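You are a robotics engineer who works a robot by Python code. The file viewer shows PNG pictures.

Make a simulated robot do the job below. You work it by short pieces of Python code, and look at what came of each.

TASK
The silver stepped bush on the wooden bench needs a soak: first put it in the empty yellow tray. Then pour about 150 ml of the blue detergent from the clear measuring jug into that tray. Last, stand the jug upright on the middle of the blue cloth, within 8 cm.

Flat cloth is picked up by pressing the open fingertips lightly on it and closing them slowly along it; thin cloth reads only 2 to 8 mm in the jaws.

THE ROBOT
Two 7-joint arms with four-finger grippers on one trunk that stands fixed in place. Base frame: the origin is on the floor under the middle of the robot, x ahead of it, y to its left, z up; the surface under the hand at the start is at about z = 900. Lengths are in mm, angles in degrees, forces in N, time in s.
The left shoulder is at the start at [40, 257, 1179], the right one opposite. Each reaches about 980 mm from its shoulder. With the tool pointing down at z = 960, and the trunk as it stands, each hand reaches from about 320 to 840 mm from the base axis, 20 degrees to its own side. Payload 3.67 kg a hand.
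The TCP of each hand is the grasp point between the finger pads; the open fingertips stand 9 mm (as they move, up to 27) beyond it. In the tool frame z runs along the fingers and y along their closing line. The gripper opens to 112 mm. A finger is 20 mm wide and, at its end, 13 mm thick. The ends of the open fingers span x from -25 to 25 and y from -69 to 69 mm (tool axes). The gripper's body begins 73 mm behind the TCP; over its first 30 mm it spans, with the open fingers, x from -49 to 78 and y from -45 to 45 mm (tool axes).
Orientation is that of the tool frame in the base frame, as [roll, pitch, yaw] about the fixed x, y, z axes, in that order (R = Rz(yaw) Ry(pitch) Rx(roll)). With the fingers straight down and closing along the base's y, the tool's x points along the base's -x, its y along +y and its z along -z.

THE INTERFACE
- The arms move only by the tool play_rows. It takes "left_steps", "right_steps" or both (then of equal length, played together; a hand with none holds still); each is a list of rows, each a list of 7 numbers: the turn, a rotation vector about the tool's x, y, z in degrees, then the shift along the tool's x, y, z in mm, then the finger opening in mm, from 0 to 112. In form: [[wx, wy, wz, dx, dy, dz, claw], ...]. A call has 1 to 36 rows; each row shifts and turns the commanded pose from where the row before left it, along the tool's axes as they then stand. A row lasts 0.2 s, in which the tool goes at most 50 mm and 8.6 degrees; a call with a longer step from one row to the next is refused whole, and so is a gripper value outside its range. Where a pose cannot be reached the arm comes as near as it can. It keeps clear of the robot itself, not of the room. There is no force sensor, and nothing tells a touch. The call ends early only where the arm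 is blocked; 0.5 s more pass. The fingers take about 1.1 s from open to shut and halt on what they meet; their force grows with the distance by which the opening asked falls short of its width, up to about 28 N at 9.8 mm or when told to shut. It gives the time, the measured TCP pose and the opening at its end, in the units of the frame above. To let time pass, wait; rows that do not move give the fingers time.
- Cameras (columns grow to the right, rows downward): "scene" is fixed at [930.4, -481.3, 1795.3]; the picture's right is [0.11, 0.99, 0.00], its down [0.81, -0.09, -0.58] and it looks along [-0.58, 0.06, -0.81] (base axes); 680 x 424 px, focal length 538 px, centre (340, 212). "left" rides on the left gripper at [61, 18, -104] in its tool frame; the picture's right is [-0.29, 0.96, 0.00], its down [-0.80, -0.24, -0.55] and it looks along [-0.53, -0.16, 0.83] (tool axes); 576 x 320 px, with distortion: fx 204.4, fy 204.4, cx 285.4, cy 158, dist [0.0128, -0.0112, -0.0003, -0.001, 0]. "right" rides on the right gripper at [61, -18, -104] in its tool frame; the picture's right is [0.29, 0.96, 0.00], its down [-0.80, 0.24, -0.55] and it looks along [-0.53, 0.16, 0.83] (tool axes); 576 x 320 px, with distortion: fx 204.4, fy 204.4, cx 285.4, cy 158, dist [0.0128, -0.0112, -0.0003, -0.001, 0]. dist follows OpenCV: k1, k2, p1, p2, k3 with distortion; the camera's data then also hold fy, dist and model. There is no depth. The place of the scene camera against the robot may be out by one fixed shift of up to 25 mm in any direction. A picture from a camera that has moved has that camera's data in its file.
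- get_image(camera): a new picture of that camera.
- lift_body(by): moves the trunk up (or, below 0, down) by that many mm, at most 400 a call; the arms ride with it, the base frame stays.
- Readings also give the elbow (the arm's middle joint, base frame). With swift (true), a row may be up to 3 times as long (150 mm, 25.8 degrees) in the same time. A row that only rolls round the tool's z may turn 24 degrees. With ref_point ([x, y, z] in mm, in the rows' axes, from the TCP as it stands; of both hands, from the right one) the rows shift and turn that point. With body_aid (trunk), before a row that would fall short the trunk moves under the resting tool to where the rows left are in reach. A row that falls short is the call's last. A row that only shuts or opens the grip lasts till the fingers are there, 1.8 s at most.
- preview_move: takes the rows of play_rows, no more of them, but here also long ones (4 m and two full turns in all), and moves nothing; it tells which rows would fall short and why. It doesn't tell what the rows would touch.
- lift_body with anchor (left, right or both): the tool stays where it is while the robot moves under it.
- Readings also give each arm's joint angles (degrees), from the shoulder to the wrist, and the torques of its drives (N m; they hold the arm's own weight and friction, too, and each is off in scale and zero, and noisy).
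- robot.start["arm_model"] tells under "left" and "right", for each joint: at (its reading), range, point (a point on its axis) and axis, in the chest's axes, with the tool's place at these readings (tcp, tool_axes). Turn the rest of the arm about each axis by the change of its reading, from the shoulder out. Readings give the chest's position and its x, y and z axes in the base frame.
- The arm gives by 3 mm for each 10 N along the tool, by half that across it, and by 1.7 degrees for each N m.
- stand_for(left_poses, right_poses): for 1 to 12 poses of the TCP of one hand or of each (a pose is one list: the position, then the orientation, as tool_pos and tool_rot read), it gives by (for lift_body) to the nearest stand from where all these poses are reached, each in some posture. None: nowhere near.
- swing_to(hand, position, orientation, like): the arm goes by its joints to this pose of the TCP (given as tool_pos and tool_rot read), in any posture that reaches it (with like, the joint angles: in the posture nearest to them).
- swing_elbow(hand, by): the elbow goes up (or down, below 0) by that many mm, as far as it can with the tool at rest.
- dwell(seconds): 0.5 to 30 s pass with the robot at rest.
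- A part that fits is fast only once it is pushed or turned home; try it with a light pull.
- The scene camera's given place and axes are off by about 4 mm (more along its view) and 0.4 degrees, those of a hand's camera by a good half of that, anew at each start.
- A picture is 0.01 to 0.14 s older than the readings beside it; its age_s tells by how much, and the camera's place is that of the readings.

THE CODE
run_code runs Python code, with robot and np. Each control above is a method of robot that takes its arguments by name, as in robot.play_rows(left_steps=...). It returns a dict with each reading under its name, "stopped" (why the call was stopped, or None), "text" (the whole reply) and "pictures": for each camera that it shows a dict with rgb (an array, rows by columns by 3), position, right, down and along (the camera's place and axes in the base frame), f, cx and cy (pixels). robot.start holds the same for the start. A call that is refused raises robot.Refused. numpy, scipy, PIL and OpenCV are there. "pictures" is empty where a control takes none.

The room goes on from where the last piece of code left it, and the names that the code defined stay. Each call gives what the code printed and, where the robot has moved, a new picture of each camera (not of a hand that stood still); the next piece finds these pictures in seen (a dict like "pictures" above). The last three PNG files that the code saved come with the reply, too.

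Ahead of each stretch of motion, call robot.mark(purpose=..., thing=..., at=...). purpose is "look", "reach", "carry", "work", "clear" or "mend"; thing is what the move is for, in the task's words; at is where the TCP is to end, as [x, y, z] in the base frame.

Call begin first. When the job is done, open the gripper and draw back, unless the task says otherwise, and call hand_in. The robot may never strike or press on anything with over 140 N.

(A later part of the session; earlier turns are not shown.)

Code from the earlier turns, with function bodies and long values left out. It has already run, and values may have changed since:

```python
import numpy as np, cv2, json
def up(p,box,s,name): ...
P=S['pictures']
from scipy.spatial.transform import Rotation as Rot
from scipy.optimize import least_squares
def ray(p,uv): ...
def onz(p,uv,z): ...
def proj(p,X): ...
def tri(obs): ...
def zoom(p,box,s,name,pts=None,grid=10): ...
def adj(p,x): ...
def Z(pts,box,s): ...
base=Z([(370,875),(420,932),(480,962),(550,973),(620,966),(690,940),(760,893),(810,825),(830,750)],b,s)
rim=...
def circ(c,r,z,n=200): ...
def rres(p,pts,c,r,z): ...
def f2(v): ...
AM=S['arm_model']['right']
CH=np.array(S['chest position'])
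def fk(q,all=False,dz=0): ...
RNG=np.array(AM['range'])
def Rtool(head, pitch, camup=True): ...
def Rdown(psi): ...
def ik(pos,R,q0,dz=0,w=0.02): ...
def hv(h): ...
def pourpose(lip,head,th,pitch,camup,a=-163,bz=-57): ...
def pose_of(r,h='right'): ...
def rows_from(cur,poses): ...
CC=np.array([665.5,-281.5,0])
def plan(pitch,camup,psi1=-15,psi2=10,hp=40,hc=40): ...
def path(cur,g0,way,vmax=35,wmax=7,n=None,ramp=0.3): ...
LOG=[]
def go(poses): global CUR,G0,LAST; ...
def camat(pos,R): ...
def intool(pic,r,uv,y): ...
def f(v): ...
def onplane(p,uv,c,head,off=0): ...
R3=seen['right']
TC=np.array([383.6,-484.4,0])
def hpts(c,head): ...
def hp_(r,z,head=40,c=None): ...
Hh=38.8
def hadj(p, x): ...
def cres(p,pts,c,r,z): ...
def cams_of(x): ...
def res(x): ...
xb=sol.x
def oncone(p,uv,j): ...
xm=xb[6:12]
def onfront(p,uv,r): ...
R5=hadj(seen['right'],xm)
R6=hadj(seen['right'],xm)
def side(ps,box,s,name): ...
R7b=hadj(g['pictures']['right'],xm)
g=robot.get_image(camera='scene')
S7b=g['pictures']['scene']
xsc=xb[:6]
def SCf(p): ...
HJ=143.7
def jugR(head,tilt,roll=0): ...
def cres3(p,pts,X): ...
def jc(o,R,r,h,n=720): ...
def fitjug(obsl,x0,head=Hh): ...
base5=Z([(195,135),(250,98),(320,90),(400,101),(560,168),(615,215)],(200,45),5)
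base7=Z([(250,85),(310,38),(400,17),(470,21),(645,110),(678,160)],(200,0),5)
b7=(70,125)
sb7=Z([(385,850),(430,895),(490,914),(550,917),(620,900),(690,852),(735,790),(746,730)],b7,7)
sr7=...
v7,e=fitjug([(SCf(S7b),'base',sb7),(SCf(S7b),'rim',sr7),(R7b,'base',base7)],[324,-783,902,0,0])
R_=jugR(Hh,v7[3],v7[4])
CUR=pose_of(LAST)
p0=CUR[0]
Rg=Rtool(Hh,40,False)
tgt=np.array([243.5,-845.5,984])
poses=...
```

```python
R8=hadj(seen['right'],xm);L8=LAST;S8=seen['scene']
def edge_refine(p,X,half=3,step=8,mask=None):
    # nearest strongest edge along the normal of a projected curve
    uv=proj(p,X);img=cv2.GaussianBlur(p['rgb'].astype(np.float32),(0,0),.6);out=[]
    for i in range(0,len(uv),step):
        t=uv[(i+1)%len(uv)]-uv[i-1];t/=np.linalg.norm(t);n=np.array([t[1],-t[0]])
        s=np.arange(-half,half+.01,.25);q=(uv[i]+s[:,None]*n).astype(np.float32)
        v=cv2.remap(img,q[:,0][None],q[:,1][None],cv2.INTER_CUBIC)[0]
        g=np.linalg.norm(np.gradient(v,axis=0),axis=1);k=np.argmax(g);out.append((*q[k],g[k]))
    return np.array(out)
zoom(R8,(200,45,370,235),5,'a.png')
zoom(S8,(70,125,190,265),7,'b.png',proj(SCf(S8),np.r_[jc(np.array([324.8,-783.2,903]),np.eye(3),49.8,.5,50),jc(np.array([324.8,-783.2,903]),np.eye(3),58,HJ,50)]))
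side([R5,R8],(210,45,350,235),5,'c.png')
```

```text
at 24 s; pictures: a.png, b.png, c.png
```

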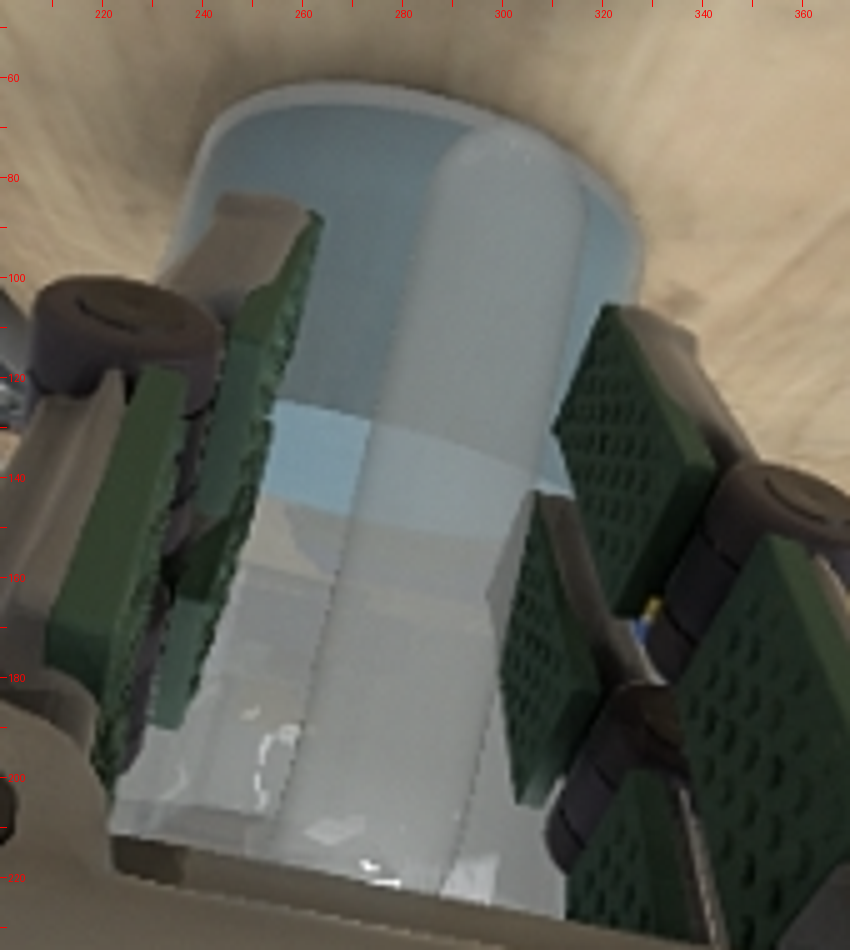

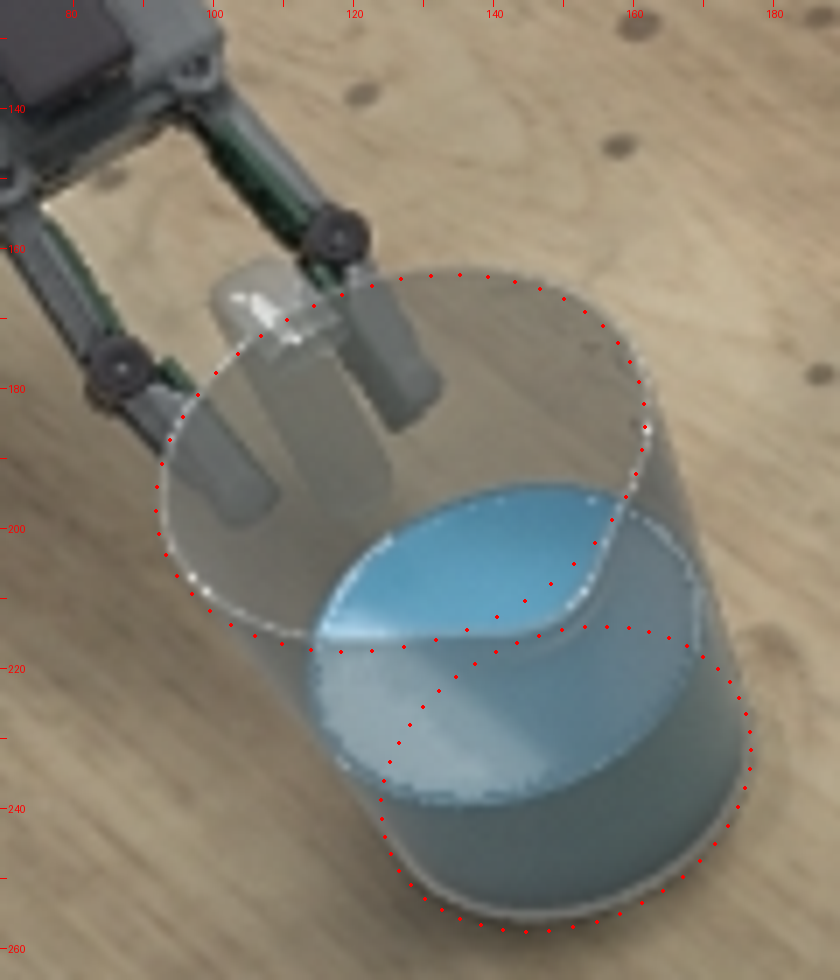

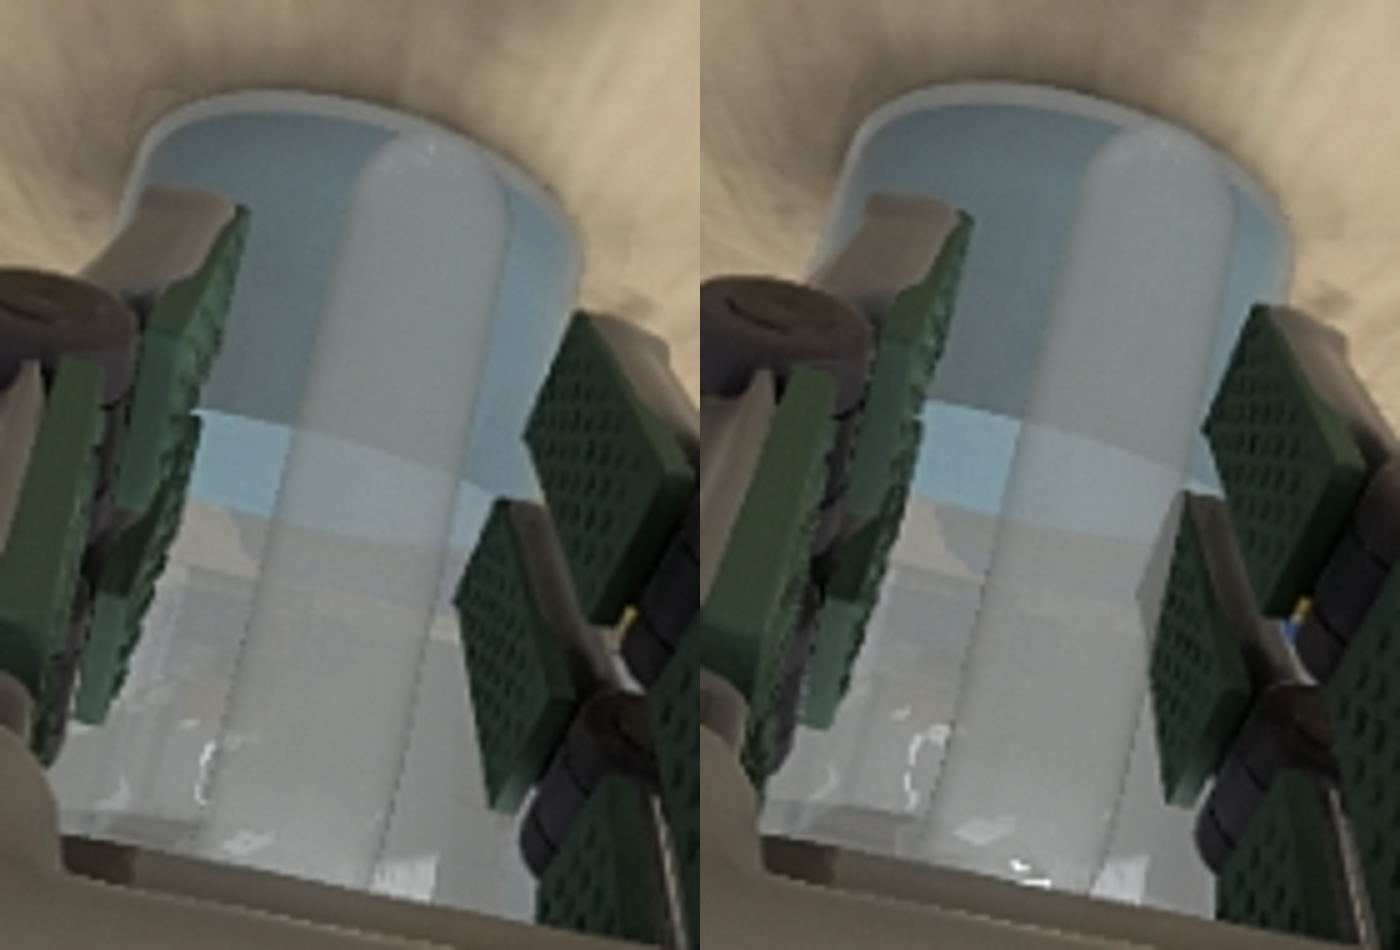

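```python
base8=Z([(205,130),(260,91),(330,81),(420,91),(578,163),(630,215)],(200,45),5)
sb8=Z([(385,850),(430,895),(490,917),(550,921),(620,905),(690,860),(738,795),(750,730)],b7,7)
sr8=Z([(164,490),(173,440),(200,385),(382,274),(460,267),(530,274),(590,303),(630,345),(648,400),(170,542),(195,580),(250,620),(300,636)],b7,7)
v8,e=fitjug([(SCf(S8),'base',sb8),(SCf(S8),'rim',sr8),(R8,'base',base8)],[324,-783,902,0,0]);print(v8,e)
JC=np.r_[v8[:2],0]
p,R=pose_of(L8)
print('tcp lateral',(p-JC)@hv(Hh+90),'radial',(p-JC)@hv(Hh))
for a,b_ in(((425,215),(585,230)),((385,370),(548,410)),((340,560),(506,600)),((298,750),(465,800))):
    A_=onfront(R8,Z([a],(200,45),5)[0],95);B_=onfront(R8,Z([b_],(200,45),5)[0],95);print(A_,B_,'mid',(A_+B_)/2,'w',round(B_[0]-A_[0],1))
```

```text
[ 322.2 -783.8  903.2    0.3   -0.6] 0.2965406030647359
tcp lateral 0.9178387824975471 radial -100.20698505986661
[ -5.8 948.1] [ 14.9 943.6] mid [  4.6 945.8] w 20.7
[ -6.2 969. ] [ 15.1 968.3] mid [  4.5 968.7] w 21.3
[ -6.1 993.4] [ 15.  993.2] mid [  4.4 993.3] w 21.1
[  -5.7 1016.4] [  15.2 1018. ] mid [   4.7 1017.2] w 21.0
at 24 s; pictures: none, as the robot has not moved
```

```python
CUR=pose_of(LAST);Hh=37.0;Rg=Rtool(Hh,40,False)
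p1=CUR[0]+hv(38.8+90)*3.6+hv(38.8)*1.2
r=go([(p1,Rg,38),(p1,Rg,0),(p1,Rg,0),(p1,Rg,0)])
print(r['right_joint torques'])
```

```text
t 24.8 n 4 stopped None pos [ 243.5 -840.4  985.1] err [1.3 1.9 0.5] rot err [ 0.  -0.1  0.2] w 22.1 q [89.6, 115.3, -98.5, 58.2, 144.8, -88.5, -98.6] chest [3.5, -3.2, 1183.3]
[-1.15, -1.98, 9.34, -0.75, 1.66, 0.14, -0.05]
at 25 s; pictures: scene, right
```

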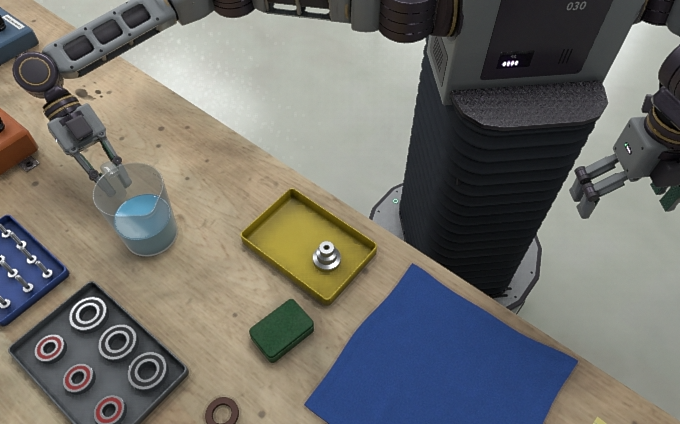

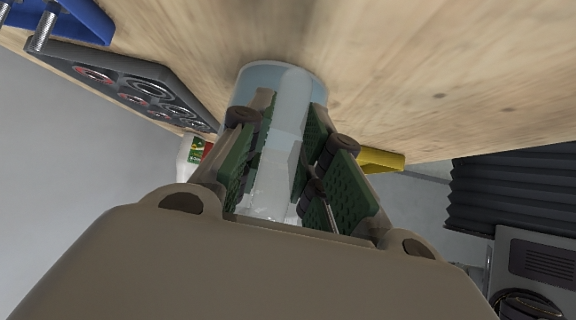

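```python
R9=hadj(seen['right'],xm);L9=LAST;S9=seen['scene']
r=robot.dwell(seconds=1.0);print(r['t'],r['right_gripper_width'],r['right_tool_pos'],r['right_joint torques'])
g=robot.get_image(camera='right')['pictures']['right']
side([R9,g],(225,60,345,215),6,'a.png')
zoom(R3,(225,70,355,200),7,'b.png')
zoom(S9,(50,110,150,210),9,'c.png')
```

```text
25.8 22.1 [243.5, -840.5, 985.1] [-1.13, -2.15, 9.36, -0.33, 1.61, 0.27, -0.04]
at 26 s; pictures: scene, a.png, b.png, c.png
```

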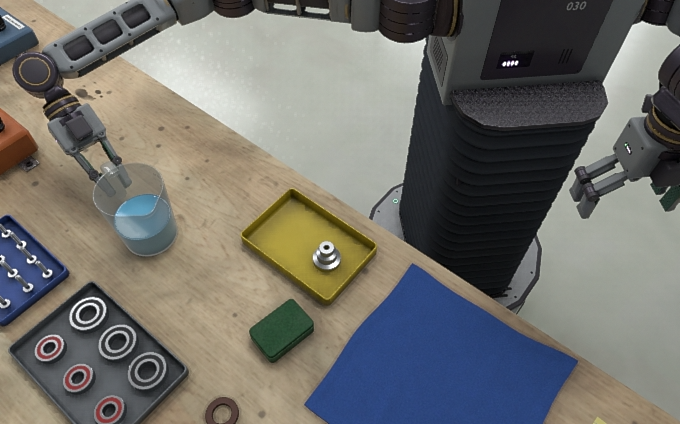

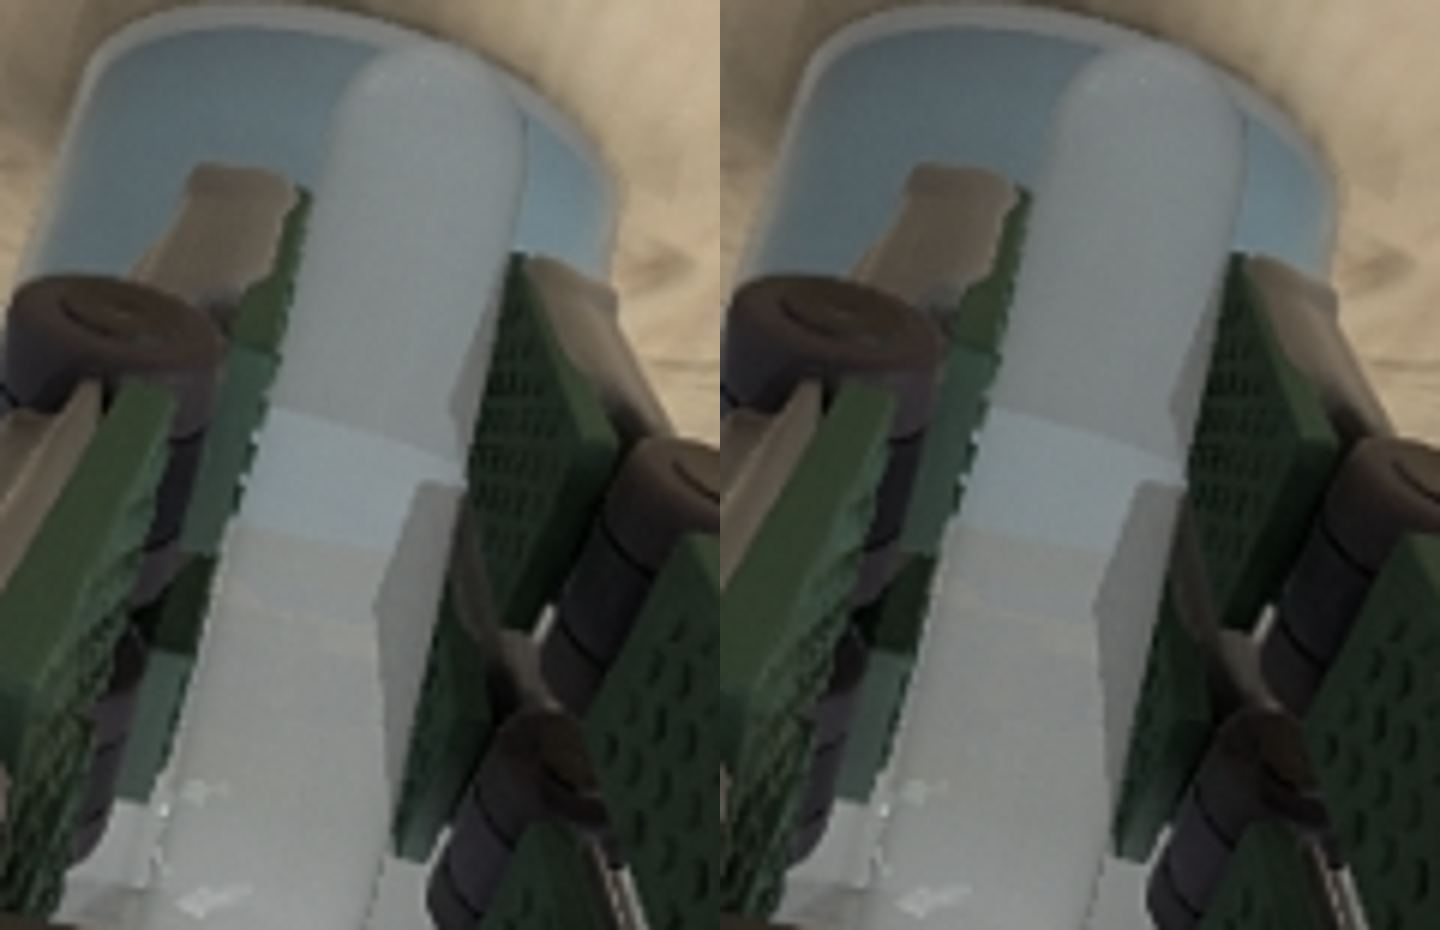

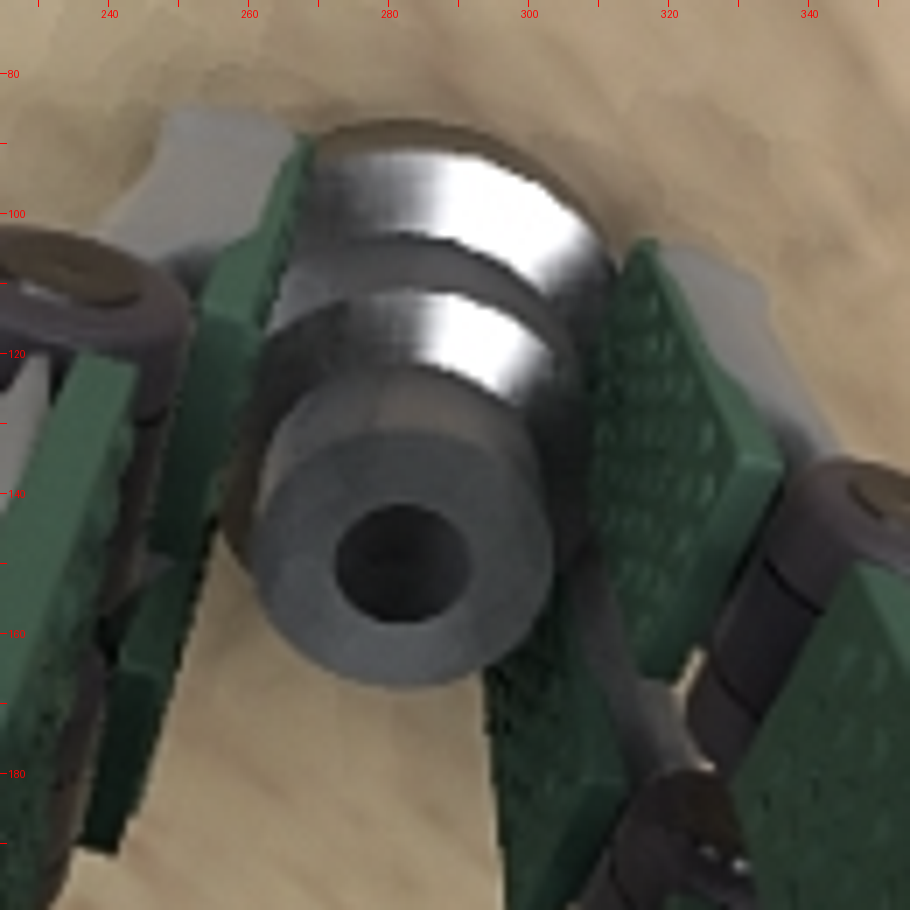

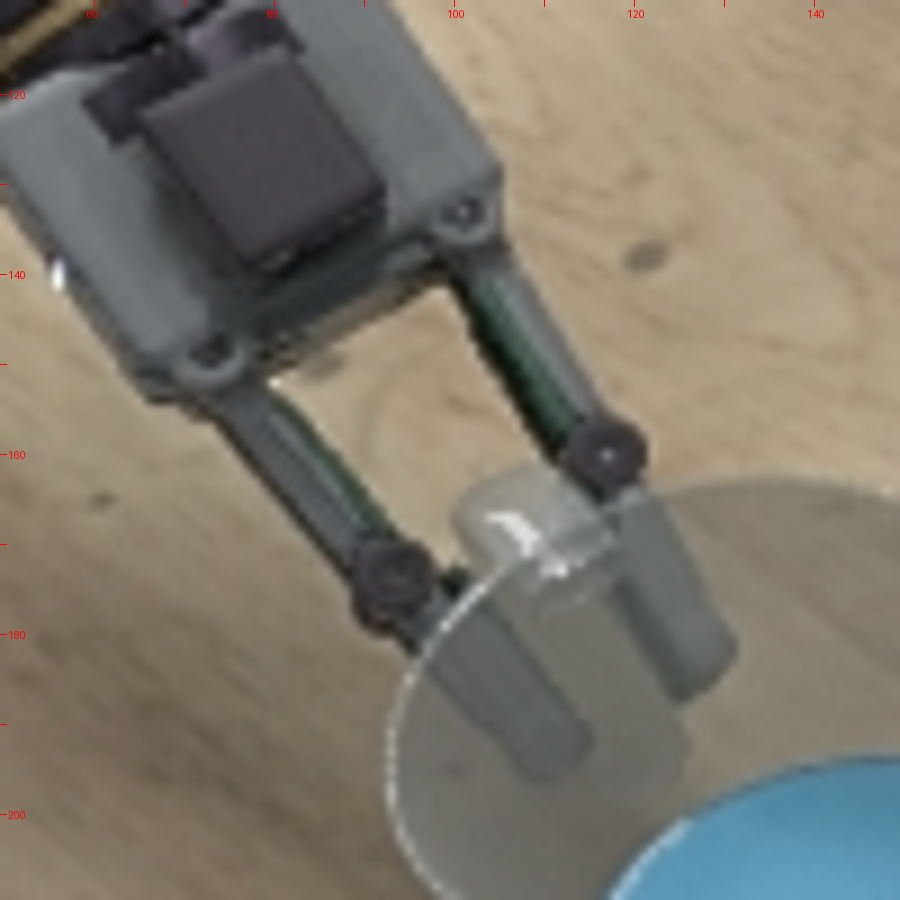

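```python
CUR=pose_of(L9);GRASP=pose_of(L9)
robot.mark(purpose="carry",thing="clear measuring jug",at=[243.5,-840.5,1001])
r=go(path(CUR,0,[(CUR[0]+[0,0,16],CUR[1],0)],n=5,ramp=.45))
print(r['right_joint torques'])
```

```text
t 27.3 n 5 stopped None pos [ 243.6 -839.7  999.6] err [ 0.1  0.7 -1.5] rot err [ 0.1 -0.   0.1] w 22.1 q [88.9, 116.0, -95.9, 59.1, 144.0, -89.3, -96.9] chest [3.9, -3.6, 1183.3]
[-0.69, -0.47, 10.63, -0.31, 1.87, -0.02, -0.1]
at 27 s; pictures: scene, right
```

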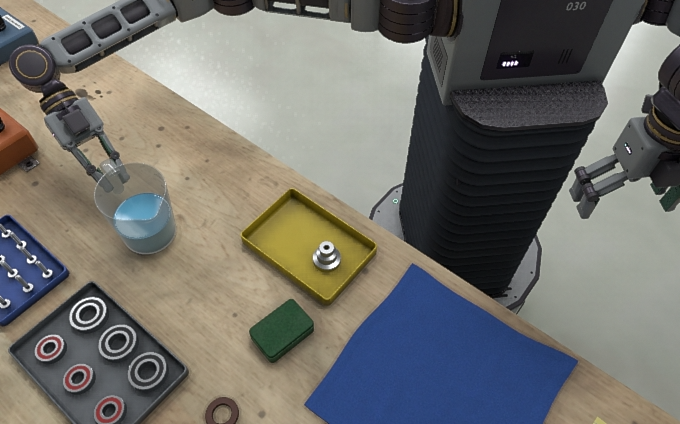

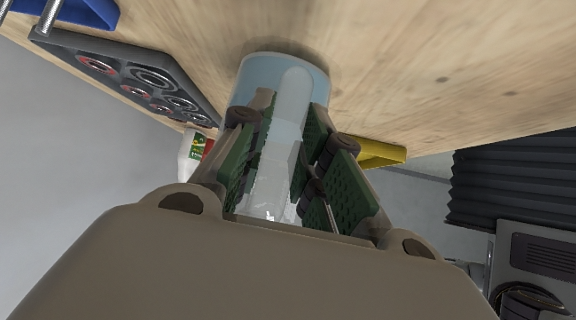

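```python
R10=hadj(seen['right'],xm);L10=LAST;S10=seen['scene']
side([R9,R10],(210,25,350,235),5,'a.png')
side([S9,S10],(50,100,190,265),5,'b.png')
```

```text
at 27 s; pictures: a.png, b.png
```

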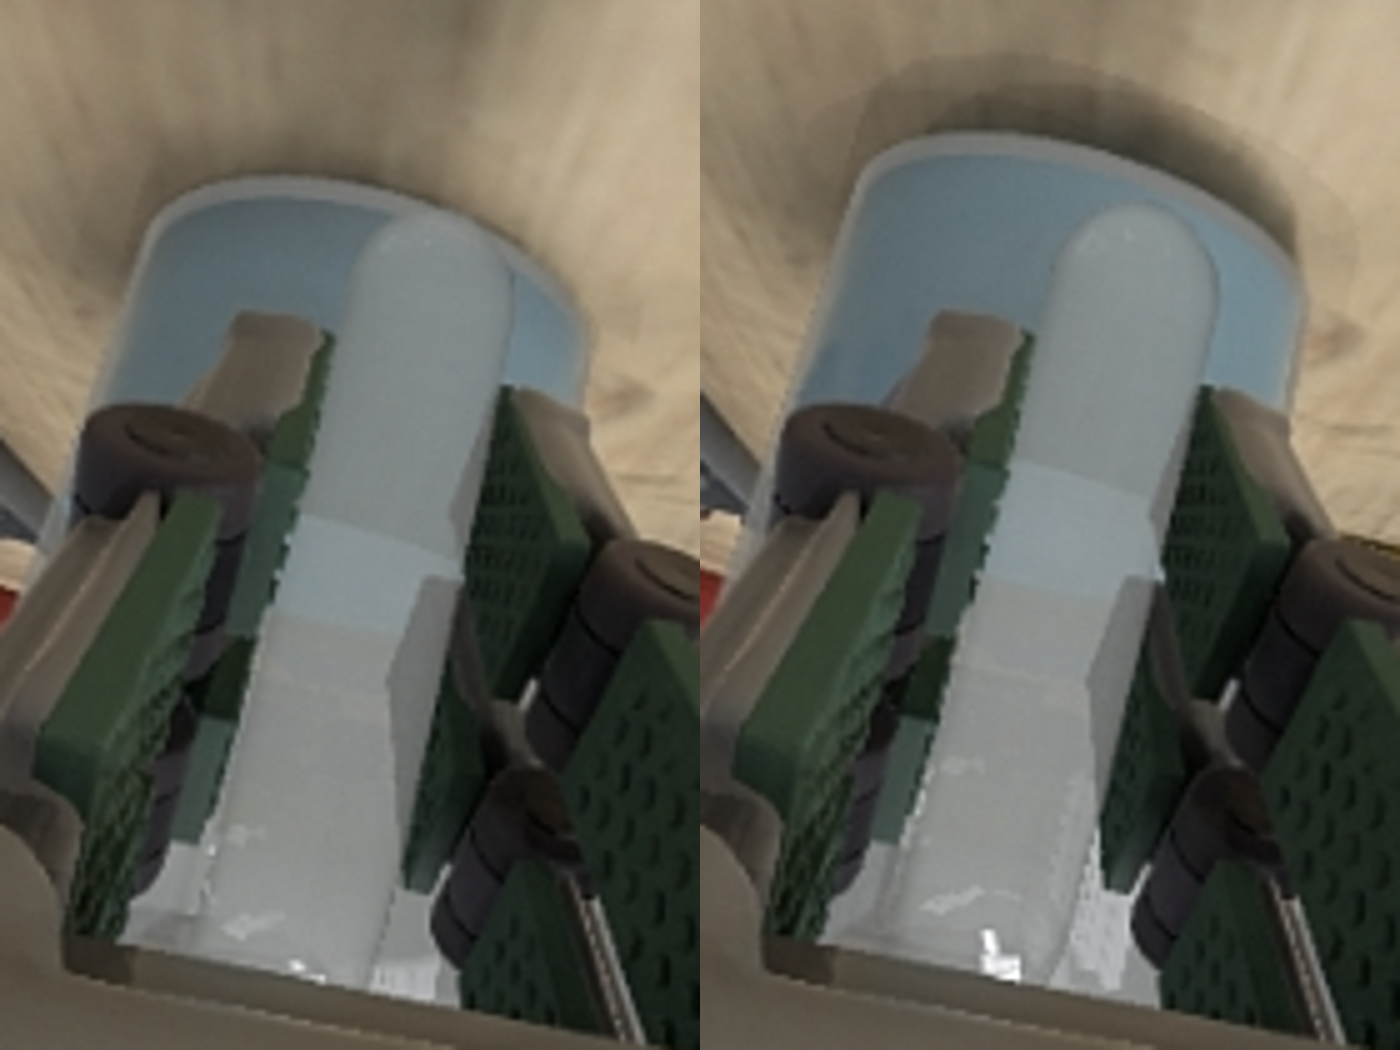

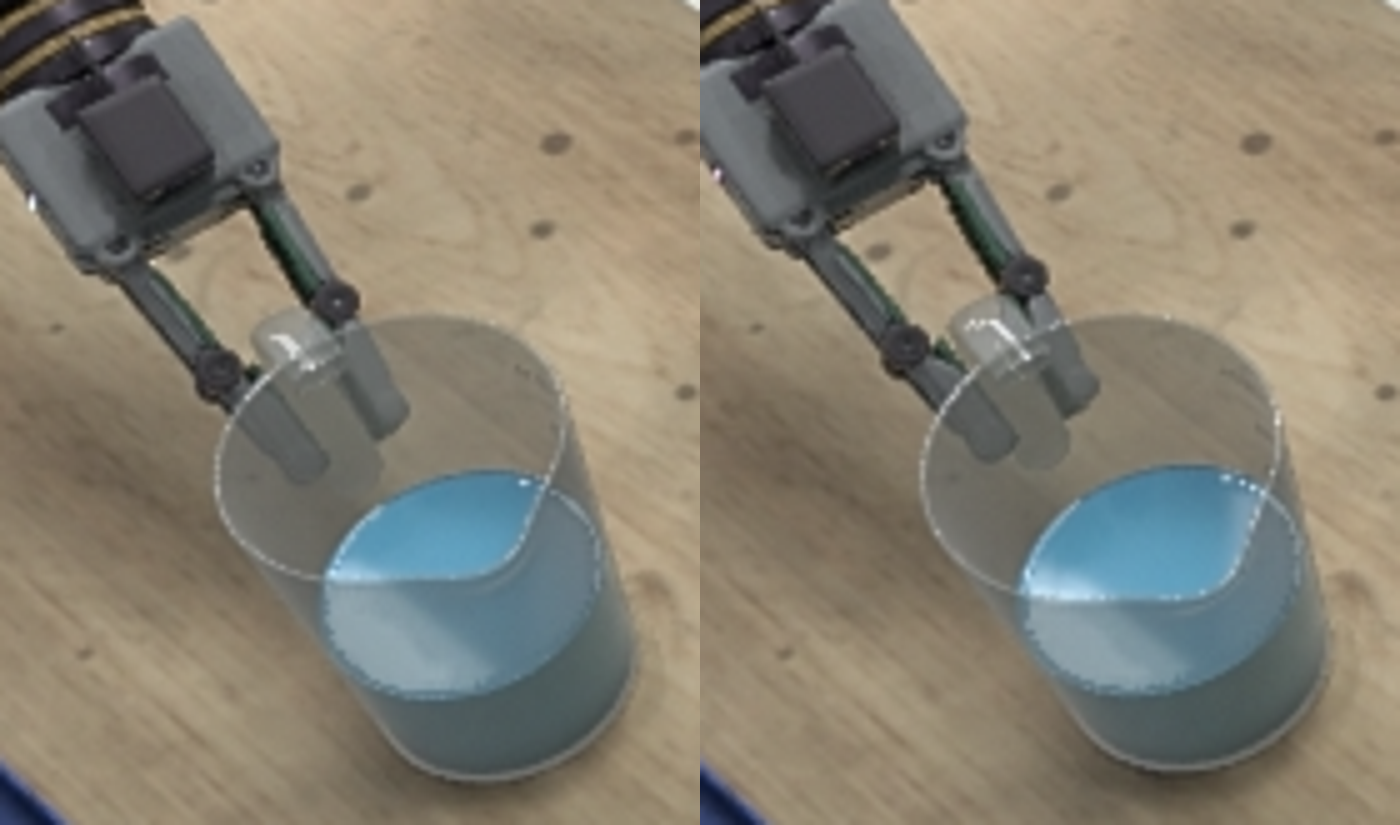

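```python
CUR=pose_of(LAST);p0=CUR[0]
robot.mark(purpose="mend",thing="clear measuring jug (handle)",at=[243.5,-840.5,985])
pp=path(CUR,0,[(GRASP[0]+[0,0,-0.5],CUR[1],0)],n=4,ramp=.45)
r=go(pp+[(pp[-1][0],CUR[1],10),(pp[-1][0],CUR[1],10)])
for r in LOG[5:]: print(r['t'],r['right_gripper_width'],r['right_joint angles'],r['right_joint torques'])
```

```text
t 28.7 n 6 stopped None pos [ 244.8 -841.9  985.6] err [ 1.3 -1.5  1. ] rot err [ 0.   0.1 -0.1] w 22.1 q [89.7, 115.4, -98.4, 58.4, 144.5, -88.3, -98.4] chest [3.6, -3.6, 1183.3]
16.8 57.7 [80.3, 110.6, -80.1, 45.5, 134.5, -101.3, -98.4] [-1.51, 3.84, 7.86, 0.42, 1.29, 0.09, -0.02]
18.8 43.9 [88.6, 112.9, -98.0, 54.8, 145.3, -91.0, -100.4] [-0.88, -0.15, 9.13, -0.18, 1.51, 0.0, -0.05]
19.9 21.7 [88.6, 113.1, -98.0, 55.0, 145.3, -91.0, -100.3] [-0.4, -1.16, 8.75, -0.94, 1.58, -0.01, -0.1]
21.8 21.7 [86.9, 114.9, -89.0, 58.1, 141.9, -93.7, -94.5] [-0.71, -1.28, 9.94, 0.29, 1.85, -0.07, -0.07]
23.7 37.9 [89.8, 113.1, -98.9, 54.7, 145.0, -90.9, -100.7] [-0.79, -1.4, 8.99, -0.14, 1.45, -0.01, -0.09]
24.8 22.1 [89.6, 115.3, -98.5, 58.2, 144.8, -88.5, -98.6] [-1.15, -1.98, 9.34, -0.75, 1.66, 0.14, -0.05]
27.3 22.1 [88.9, 116.0, -95.9, 59.1, 144.0, -89.3, -96.9] [-0.69, -0.47, 10.63, -0.31, 1.87, -0.02, -0.1]
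28.7 22.1 [89.7, 115.4, -98.4, 58.4, 144.5, -88.3, -98.4] [-1.09, -2.32, 9.93, -0.38, 1.69, 0.17, -0.1]
at 29 s; pictures: scene, right
```

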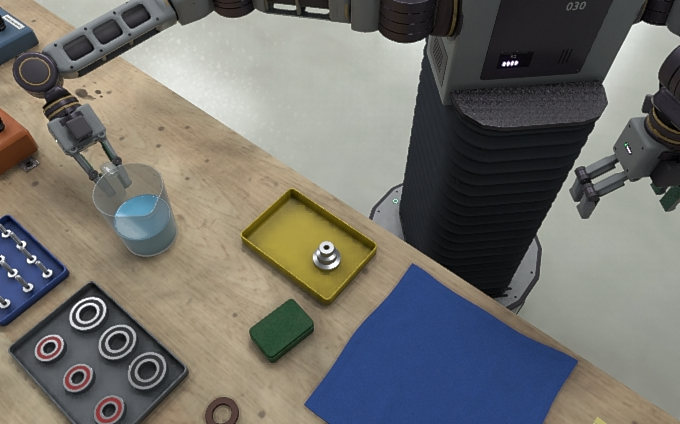

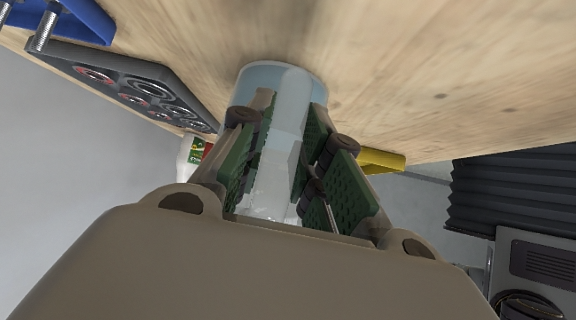

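```python
R11=hadj(seen['right'],xm);L11=LAST;S11=seen['scene']
ZT=902.5
def jugtool(o,head,tilt,pitch,r=96,lat=4,h=93,camup=False):
    # TCP pose for a jug whose base centre is o
    Rj=jugR(head,tilt);return np.array(o)+Rj@[-r,lat,h],Rj@Rtool(-90,pitch,camup)
LIP=np.array([71.,0,143.])
def bylip(lip,head,tilt,pitch,**k): return jugtool(np.array(lip)-jugR(head,tilt)@LIP,head,tilt,pitch,**k)
def plan2(pitch,hp,hc,camup=False):
    Bb=JC-hv(Hh)*96;L=[]
    L.append((Bb-hv(Hh)*58+[0,0,1005],Rtool(Hh,40,False),40))
    for k in(1/3,2/3,1):
        ph=Hh-90*k;L.append((Bb-hv(ph)*58+[0,0,1010],Rtool(ph,40+(pitch-40)*k,False),40))
    o=JC+[0,0,ZT]
    L.append((*jugtool(o,Hh,0,pitch),34));L.append((*jugtool(o+[0,0,50],Hh,0,pitch),0))
    lip=TC-hv(45)*25-hv(hp)*12
    L.append((*bylip(lip-hv(hp)*90+[0,0,1100],(Hh+hp)/2+10,5,pitch),0))
    for th,z in((25,1075),(45,1035),(58,1005),(70,985),(40,1050),(0,1110)):
        L.append((*bylip(lip+[0,0,z],hp,th,pitch),0))
    L.append((*jugtool((CC+TC)/2+[0,0,975],(hp+hc)/2,0,pitch),0))
    L.append((*jugtool(CC+[0,0,960],hc,0,pitch),0));L.append((*jugtool(CC+[0,0,ZT+2],hc,0,pitch),0))
    L.append((*jugtool(CC+[0,0,ZT+25],hc,0,pitch,lat=70),34))
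    return L
CUR=pose_of(LAST)
for pitch,hp,hc in((20,90,100),(28,90,100),(28,105,100),(28,75,90)):
    L=plan2(pitch,hp,hc)
    print(pitch,hp,hc,robot.preview_move(right_steps=rows_from(CUR,L))['text'])
q=np.array(LAST['right_joint angles']);prev=CUR
for p,R,g in plan2(25,95,100):
    for pp_,RR,_ in path(prev,0,[(p,R,0)],n=5):
        q,e=ik(pp_,RR,q,dz=5,w=.2)
    prev=(p,R);A=fk(q,True,5)[2];print(p,q,round(e,1),'elbow',A[3],'wrist',A[5])
```

```text
20 90 100 right hand would fall short: row 3, 4, 5, 6, 7, 11 (row 3: joint 2, 5 at its end (1 is at the shoulder); short by 10.0 mm and 9.0 degrees; another posture of the arm reaches the last pose; with body_aid the robot looks for a place from which the rows are in reach)
28 90 100 right hand would fall short: row 3, 4, 5, 11 (row 3: joint 2, 5 at its end (1 is at the shoulder); short by 7.0 mm and 6.0 degrees; another posture of the arm reaches the last pose; with body_aid the robot looks for a place from which the rows are in reach)
28 105 100 right hand would fall short: row 3, 4, 5 (row 3: joint 2, 5 at its end (1 is at the shoulder); short by 7.0 mm and 6.0 degrees; another posture of the arm reaches the last pose; with body_aid the robot looks for a place from which the rows are in reach)
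28 75 90 right hand would fall short: row 3, 4, 5, 7, 8, 9, 10, 11, 12, 13, 14, 15, 16, 17 (row 3: joint 2, 5 at its end (1 is at the shoulder); short by 7.0 mm and 6.0 degrees; another posture of the arm reaches the last pose; with body_aid the robot looks for a place from which the rows are in reach)
[ 199.2 -876.5 1005. ] [  89.5  110.5  -97.5   42.3  144.3  -98.3 -104.1] 0.1 elbow [ -52.5 -596.4 1180.5] wrist [  63.7 -978.6 1147.4]
[ 187.9 -848.7 1010. ] [ 88.9 135.7 -96.5  80.  146.3 -63.8 -79.7] 0.1 elbow [-188.2 -524.6 1184.6] wrist [   7.9 -871.  1137.1]
[ 192.1 -818.9 1010. ] [ 71.  146.  -98.9 105.7 163.  -20.8 -71.7] 16.8 elbow [-219.6 -479.  1268.3] wrist [  26.7 -757.9 1119.2]
[ 210.6 -795.3 1010. ] [ 29.5 146.  -89.6 127.7 152.   33.7 -19.9] 1.7 elbow [ -94.  -479.3 1421.8] wrist [  90.2 -635.5 1101.9]
[ 243.1 -838.4  995.5] [ 27.3 138.6 -85.8 118.7 155.2  31.7 -20.6] 0.0 elbow [ -68.3 -512.5 1400.5] wrist [ 122.2 -678.1 1089.1]
[ 243.1 -838.4 1045.5] [ 26.3 145.2 -82.2 120.2 157.5  26.4 -20.1] 0.0 elbow [ -75.3 -482.9 1428.1] wrist [ 122.2 -678.1 1139.1]
[ 329.6 -768.4 1064.7] [ 77.4 139.5 -90.6 113.7 129.9 -16.1 -43.2] 0.2 elbow [-199.6 -509.  1237.3] wrist [ 136.9 -711.7 1158.1]
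[ 378.  -686.2 1100.3] [ 83.2 137.9 -87.5 120.7 122.7 -21.1 -59.3] 0.0 elbow [-196.5 -515.7 1213.6] wrist [ 174.6 -664.3 1185.2]
[ 376.4 -667.2 1117.7] [ 68.5 142.3 -82.5 128.7 111.1  -2.4 -59.3] 0.3 elbow [-198.2 -496.4 1282.5] wrist [ 170.5 -619.1 1184. ]
[ 374.4 -644.8 1120.1] [ 51.6 146.  -78.5 134.7 120.3  17.1 -73.4] 0.3 elbow [-169.8 -478.8 1359. ] wrist [ 167.6 -583.5 1169.6]
[ 372.1 -618.1 1124.8] [  57.6  146.   -82.   140.4  134.2   22.4 -102.6] 0.5 elbow [-187.8 -479.1 1334.3] wrist [ 164.7 -548.1 1156.6]
[ 376.9 -673.8 1119. ] [ 66.7 141.8 -81.  126.6 145.3  -5.  -87.7] 0.1 elbow [-193.1 -498.2 1290. ] wrist [ 171.7 -631.3 1190.8]
[ 377.5 -680.7 1060. ] [ 71.3 134.6 -87.9 114.2 162.3 -26.2 -74. ] 0.0 elbow [-170.8 -529.  1256.9] wrist [ 177.6 -698.2 1153.6]
[ 533.1 -478.7 1068. ] [ 26.4 123.1 -46.1 128.7 163.    7.4 -54.2] 0.5 elbow [ -16.  -563.2 1348.2] wrist [ 333.8 -505.3 1161.4]
[ 678.2 -376.7 1053. ] [-26.  132.9   1.5 113.4 163.   17.9 -35.4] 0.1 elbow [ 174.8 -512.9 1385.3] wrist [ 480.5 -411.7 1146.6]
[ 678.2 -376.7  997.5] [-35.1 129.3   5.3 111.9 158.6  22.4 -35.8] 0.0 elbow [ 196.3 -525.9 1349.6] wrist [ 480.5 -411.6 1091.2]
[ 613.2 -388.2 1020.5] [-17.2 126.9  -9.8 123.1 157.2  22.5 -37.4] 0.1 elbow [ 132.1 -540.2 1372.1] wrist [ 415.6 -423.1 1114.1]
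at 29 s; pictures: scene
```

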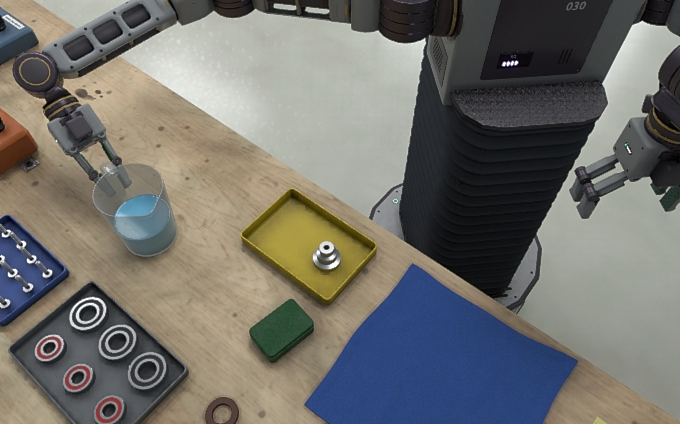

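```python
AX=np.array(AM['axis'],float);AX/=np.linalg.norm(AX,axis=1)[:,None];PT=np.array(AM['point'],float);AT=np.array(AM['at'],float)
TA=np.array(AM['tool_axes'],float).T;u_,_,vt=np.linalg.svd(TA);TA=u_@vt;TP=np.array(AM['tcp'],float)
def rod(a,t):
    K=np.array([[0,-a[2],a[1]],[a[2],0,-a[0]],[-a[1],a[0],0]]);return np.eye(3)+np.sin(t)*K+(1-np.cos(t))*K@K
def fkj(q,dz=0):
    R=np.eye(3);t=np.zeros(3);ps=[];ax=[]
    for i in range(7):
        ps.append(R@PT[i]+t);ax.append(R@AX[i]);Ri=rod(AX[i],np.radians(q[i]-AT[i]));t=R@(PT[i]-Ri@PT[i])+t;R=R@Ri
    o=CH+[0,0,dz];pos=R@TP+t+o;ps=np.array(ps)+o;ax=np.array(ax)
    return pos,R@TA,ps,ax
def swivel(ps):
    s,e,w=ps[1],ps[3],ps[5];n=(w-s)/np.linalg.norm(w-s);d=np.array([0,0,-1.]);d=d-n*(d@n);d/=np.linalg.norm(d);o=np.cross(d,n)
    v=e-s;return np.degrees(np.arctan2(v@o,v@d))
def iks(pos,R,sw,q,dz=0):
    q=np.array(q,float)
    for it in range(60):
        p,Rr,ps,ax=fkj(q,dz);s0=swivel(ps)
        e=np.r_[pos-p,Rot.from_matrix(R@Rr.T).as_rotvec()*300,np.radians((sw-s0+180)%360-180)*200]
        if np.linalg.norm(e)<.1:break
        Jm=np.zeros((7,7));Jm[:3]=np.cross(ax,p-ps).T;Jm[3:6]=ax.T*300
        for i in range(4):
            dq=q.copy();dq[i]+=.05;Jm[6,i]=((swivel(fkj(dq,dz)[2])-s0+180)%360-180)/.05*200
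        d=np.linalg.solve(Jm.T@Jm+4*np.eye(7),Jm.T@e);m=np.abs(d).max();d*=min(1,.35/m);q+=np.degrees(d)
    return q,np.linalg.norm(e),ps
qn=np.array(LAST['right_joint angles']);print('now swivel',swivel(fkj(qn,5)[2]))
def show(L,sws,dzs,q0):
    q=q0.copy();prev=CUR;ps_=swivel(fkj(q0,5)[2]);pd=5
    for (p,R,g),sw,dz in zip(L,sws,dzs):
        for k,(pp_,RR,_) in enumerate(path(prev,0,[(p,R,0)],n=4)):
            q,e,A=iks(pp_,RR,ps_+(sw-ps_)*(k+1)/4,q,pd+(dz-pd)*(k+1)/4)
        prev=(p,R);ps_=sw;pd=dz
        m=np.minimum(q-RNG[:,0],RNG[:,1]-q)
        print(p.round(),q.round(),round(e,1),'margin',round(m.min()),'j',m.argmin()+1,'elbow',A[3].round(),'wrist',A[5].round())
s0=swivel(fkj(qn,5)[2])
for dz,sw in((5,0.3),(150,0.3),(150,.7)):
    print('dz',dz,'sw',sw*s0)
    L=plan2(25,95,100);show(L,[s0,s0*(2+sw)/3,s0*(1+2*sw)/3]+[s0*sw]*20,[5,dz/2]+[dz]*20,qn)
```

```text
now swivel 97.28245902700719
dz 5 sw 29.184737708102155
[ 199. -877. 1005.] [  90.  110.  -98.   42.  144.  -98. -104.] 0.0 margin 17 j 6 elbow [ -52. -596. 1181.] wrist [  64. -979. 1147.]
[ 188. -849. 1010.] [109. 137. -95.  80. 126. -73. -70.] 0.0 margin 10 j 2 elbow [-182. -519. 1105.] wrist [   8. -871. 1137.]
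[ 192. -819. 1010.] [130. 156. -95. 108.  87. -60. -32.] 0.0 margin -9 j 2 elbow [-192. -430.  984.] wrist [  16. -744. 1121.]
[ 211. -795. 1010.] [ 153.  168. -103.  128.   35.  -63.    1.] 0.0 margin -21 j 2 elbow [-103. -363.  881.] wrist [  90. -635. 1104.]
[ 243. -838.  996.] [ 156.  161. -107.  119.   33.  -59.    2.] 0.0 margin -14 j 2 elbow [ -83. -399.  887.] wrist [ 122. -678. 1089.]
[ 243. -838. 1046.] [ 156.  156. -104.  120.   34.  -65.    4.] 0.1 margin -9 j 2 elbow [ -79. -427.  900.] wrist [ 122. -678. 1139.]
[ 330. -768. 1065.] [ 157.  150. -104.  114.   70.  -72.  -30.] 0.0 margin -3 j 2 elbow [ -63. -461.  917.] wrist [ 137. -712. 1158.]
[ 378. -686. 1100.] [ 159.  148. -109.  121.   74.  -74.  -49.] 0.0 margin -1 j 2 elbow [ -48. -467.  916.] wrist [ 175. -664. 1185.]
[ 376. -667. 1118.] [ 158.  153. -110.  129.   66.  -67.  -62.] 0.0 margin -6 j 2 elbow [ -58. -446.  904.] wrist [ 171. -619. 1184.]
[ 374. -645. 1120.] [ 157.  158. -111.  135.   61.  -61.  -71.] 0.0 margin -11 j 2 elbow [ -69. -418.  891.] wrist [ 167. -583. 1170.]
[ 372. -618. 1125.] [ 156.  163. -114.  140.   56.  -56.  -80.] 0.0 margin -16 j 2 elbow [ -81. -390.  882.] wrist [ 164. -548. 1157.]
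[ 377. -674. 1119.] [ 159.  151. -109.  127.   68.  -69.  -58.] 0.0 margin -4 j 2 elbow [ -54. -456.  910.] wrist [ 172. -631. 1191.]
[ 378. -681. 1060.] [ 160.  148. -110.  114.   83.  -79.  -35.] 0.0 margin -1 j 2 elbow [ -45. -466.  915.] wrist [ 178. -698. 1154.]
[ 533. -479. 1068.] [ 174.  148. -144.  129.   55.  -71.   -9.] 0.0 margin -4 j 1 elbow [  37. -459.  896.] wrist [ 334. -505. 1162.]
[ 678. -377. 1053.] [ 197.  147. -174.  113.   39.  -64.    0.] 0.0 margin -27 j 3 elbow [ 157. -449.  913.] wrist [ 481. -412. 1147.]
[ 678. -377.  998.] [ 191.  149. -174.  112.   37.  -58.   -3.] 0.0 margin -27 j 3 elbow [ 131. -438.  897.] wrist [ 481. -412. 1091.]
[ 613. -388. 1020.] [ 182.  149. -165.  123.   41.  -63.   -3.] 0.0 margin -18 j 3 elbow [  85. -442.  888.] wrist [ 416. -423. 1114.]
dz 150 sw 29.184737708102155
[ 199. -877. 1005.] [  90.  110.  -98.   42.  144.  -98. -104.] 0.0 margin 17 j 6 elbow [ -52. -596. 1181.] wrist [  64. -979. 1147.]
[ 188. -849. 1010.] [ 115.  138. -103.   78.  124.  -70.  -75.] 0.0 margin 9 j 2 elbow [-175. -514. 1147.] wrist [   8. -871. 1137.]
[ 192. -819. 1010.] [ 136.  162. -107.  100.   87.  -51.  -47.] 0.0 margin -15 j 2 elbow [-176. -394. 1088.] wrist [  16. -744. 1121.]
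[ 211. -795. 1010.] [ 154.  178. -111.  118.   33.  -43.   -7.] 0.0 margin -31 j 2 elbow [-103. -296. 1010.] wrist [  90. -635. 1104.]
[ 243. -838.  996.] [ 156.  171. -114.  109.   31.  -41.   -5.] 0.0 margin -24 j 2 elbow [ -84. -343. 1011.] wrist [ 122. -678. 1089.]
[ 243. -838. 1046.] [ 156.  168. -112.  113.   31.  -47.   -2.] 0.1 margin -21 j 2 elbow [ -85. -358. 1016.] wrist [ 122. -678. 1139.]
[ 330. -768. 1065.] [ 158.  162. -111.  108.   70.  -61.  -46.] 0.0 margin -15 j 2 elbow [ -71. -396. 1025.] wrist [ 137. -712. 1158.]
[ 378. -686. 1100.] [ 158.  162. -116.  116.   73.  -63.  -66.] 0.0 margin -15 j 2 elbow [ -69. -391. 1023.] wrist [ 175. -664. 1185.]
[ 376. -667. 1118.] [ 155.  168. -118.  124.   67.  -54.  -80.] 0.0 margin -21 j 2 elbow [ -85. -359. 1017.] wrist [ 171. -619. 1184.]
[ 374. -645. 1120.] [ 153.  173. -121.  129.   64.  -46.  -91.] 0.0 margin -26 j 2 elbow [-100. -328. 1014.] wrist [ 168. -583. 1170.]
[ 372. -618. 1125.] [ 150.  178. -124.  133.   62.  -39. -103.] 0.0 margin -31 j 2 elbow [-115. -298. 1016.] wrist [ 164. -548. 1157.]
[ 377. -674. 1119.] [ 156.  166. -117.  122.   68.  -57.  -76.] 0.0 margin -19 j 2 elbow [ -80. -371. 1019.] wrist [ 172. -631. 1191.]
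[ 378. -681. 1060.] [ 159.  160. -117.  108.   81.  -71.  -52.] 0.0 margin -13 j 2 elbow [ -59. -402. 1024.] wrist [ 178. -698. 1154.]
[ 533. -479. 1068.] [ 163.  159. -148.  123.   54.  -55.  -24.] 0.0 margin -12 j 2 elbow [ -24. -400. 1014.] wrist [ 334. -505. 1162.]
[ 678. -377. 1053.] [ 185.  152. -175.  107.   37.  -47.   -8.] 0.0 margin -28 j 3 elbow [  99. -422. 1024.] wrist [ 481. -412. 1147.]
[ 678. -377.  998.] [ 182.  154. -176.  102.   38.  -41.  -12.] 0.0 margin -29 j 3 elbow [  87. -412. 1017.] wrist [ 481. -412. 1091.]
[ 613. -388. 1020.] [ 172.  156. -168.  114.   40.  -45.  -13.] 0.0 margin -21 j 3 elbow [  28. -408. 1012.] wrist [ 416. -423. 1114.]
dz 150 sw 68.09772131890503
[ 199. -877. 1005.] [  90.  110.  -98.   42.  144.  -98. -104.] 0.0 margin 17 j 6 elbow [ -52. -596. 1181.] wrist [  64. -979. 1147.]
[ 188. -849. 1010.] [ 103.  136. -105.   78.  136.  -64.  -81.] 0.0 margin 11 j 2 elbow [-182. -522. 1193.] wrist [   8. -871. 1137.]
[ 192. -819. 1010.] [ 115.  155. -115.  100.  108.  -32.  -51.] 0.0 margin -8 j 2 elbow [-229. -433. 1187.] wrist [  16. -744. 1121.]
[ 211. -795. 1010.] [ 122.  162. -123.  118.   16.  -29.   42.] 0.0 margin -15 j 2 elbow [-225. -390. 1140.] wrist [  90. -635. 1104.]
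[ 243. -838.  996.] [ 126.  154. -125.  109.   15.  -28.   44.] 0.0 margin -7 j 2 elbow [-193. -435. 1135.] wrist [ 122. -678. 1089.]
[ 243. -838. 1046.] [ 123.  153. -120.  113.   22.  -33.   41.] 0.0 margin -6 j 2 elbow [-201. -441. 1150.] wrist [ 122. -678. 1139.]
[ 330. -768. 1065.] [ 124.  148. -118.  108.   91.  -32.  -39.] 0.1 margin -1 j 2 elbow [-182. -469. 1158.] wrist [ 137. -712. 1158.]
[ 378. -686. 1100.] [ 124.  146. -119.  116.   93.  -33.  -61.] 0.0 margin 1 j 2 elbow [-179. -477. 1164.] wrist [ 175. -664. 1185.]
[ 376. -667. 1118.] [ 122.  150. -120.  124.   76.  -24.  -64.] 0.0 margin -3 j 2 elbow [-196. -458. 1163.] wrist [ 171. -619. 1184.]
[ 374. -645. 1120.] [ 121.  153. -124.  129.   59.  -17.  -61.] 0.0 margin -6 j 2 elbow [-207. -441. 1160.] wrist [ 167. -583. 1170.]
[ 372. -618. 1125.] [ 120.  155. -128.  133.   30.  -12.  -47.] 0.0 margin -8 j 2 elbow [-218. -426. 1160.] wrist [ 164. -548. 1157.]
[ 377. -674. 1119.] [ 122.  148. -119.  122.   81.  -26.  -63.] 0.0 margin -1 j 2 elbow [-192. -464. 1165.] wrist [ 172. -631. 1191.]
[ 378. -681. 1060.] [ 127.  144. -122.  108.  108.  -42.  -55.] 0.0 margin 3 j 2 elbow [-163. -486. 1156.] wrist [ 178. -698. 1154.]
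[ 533. -479. 1068.] [ 141.  128. -150.  123.   54.  -28.    5.] 0.0 margin -3 j 3 elbow [ -65. -545. 1157.] wrist [ 334. -505. 1162.]
[ 678. -377. 1053.] [ 191.  120. -201.  107.   32.  -30.   31.] 0.0 margin -54 j 3 elbow [ 106. -555. 1154.] wrist [ 481. -412. 1147.]
[ 678. -377.  998.] [ 190.  123. -204.  102.   26.  -25.   33.] 0.0 margin -57 j 3 elbow [ 105. -544. 1137.] wrist [ 481. -412. 1091.]
[ 613. -388. 1020.] [ 169.  121. -185.  114.   28.  -27.   30.] 0.0 margin -38 j 3 elbow [  38. -555. 1143.] wrist [ 416. -423. 1114.]
at 29 s; pictures: none, as the robot has not moved
```

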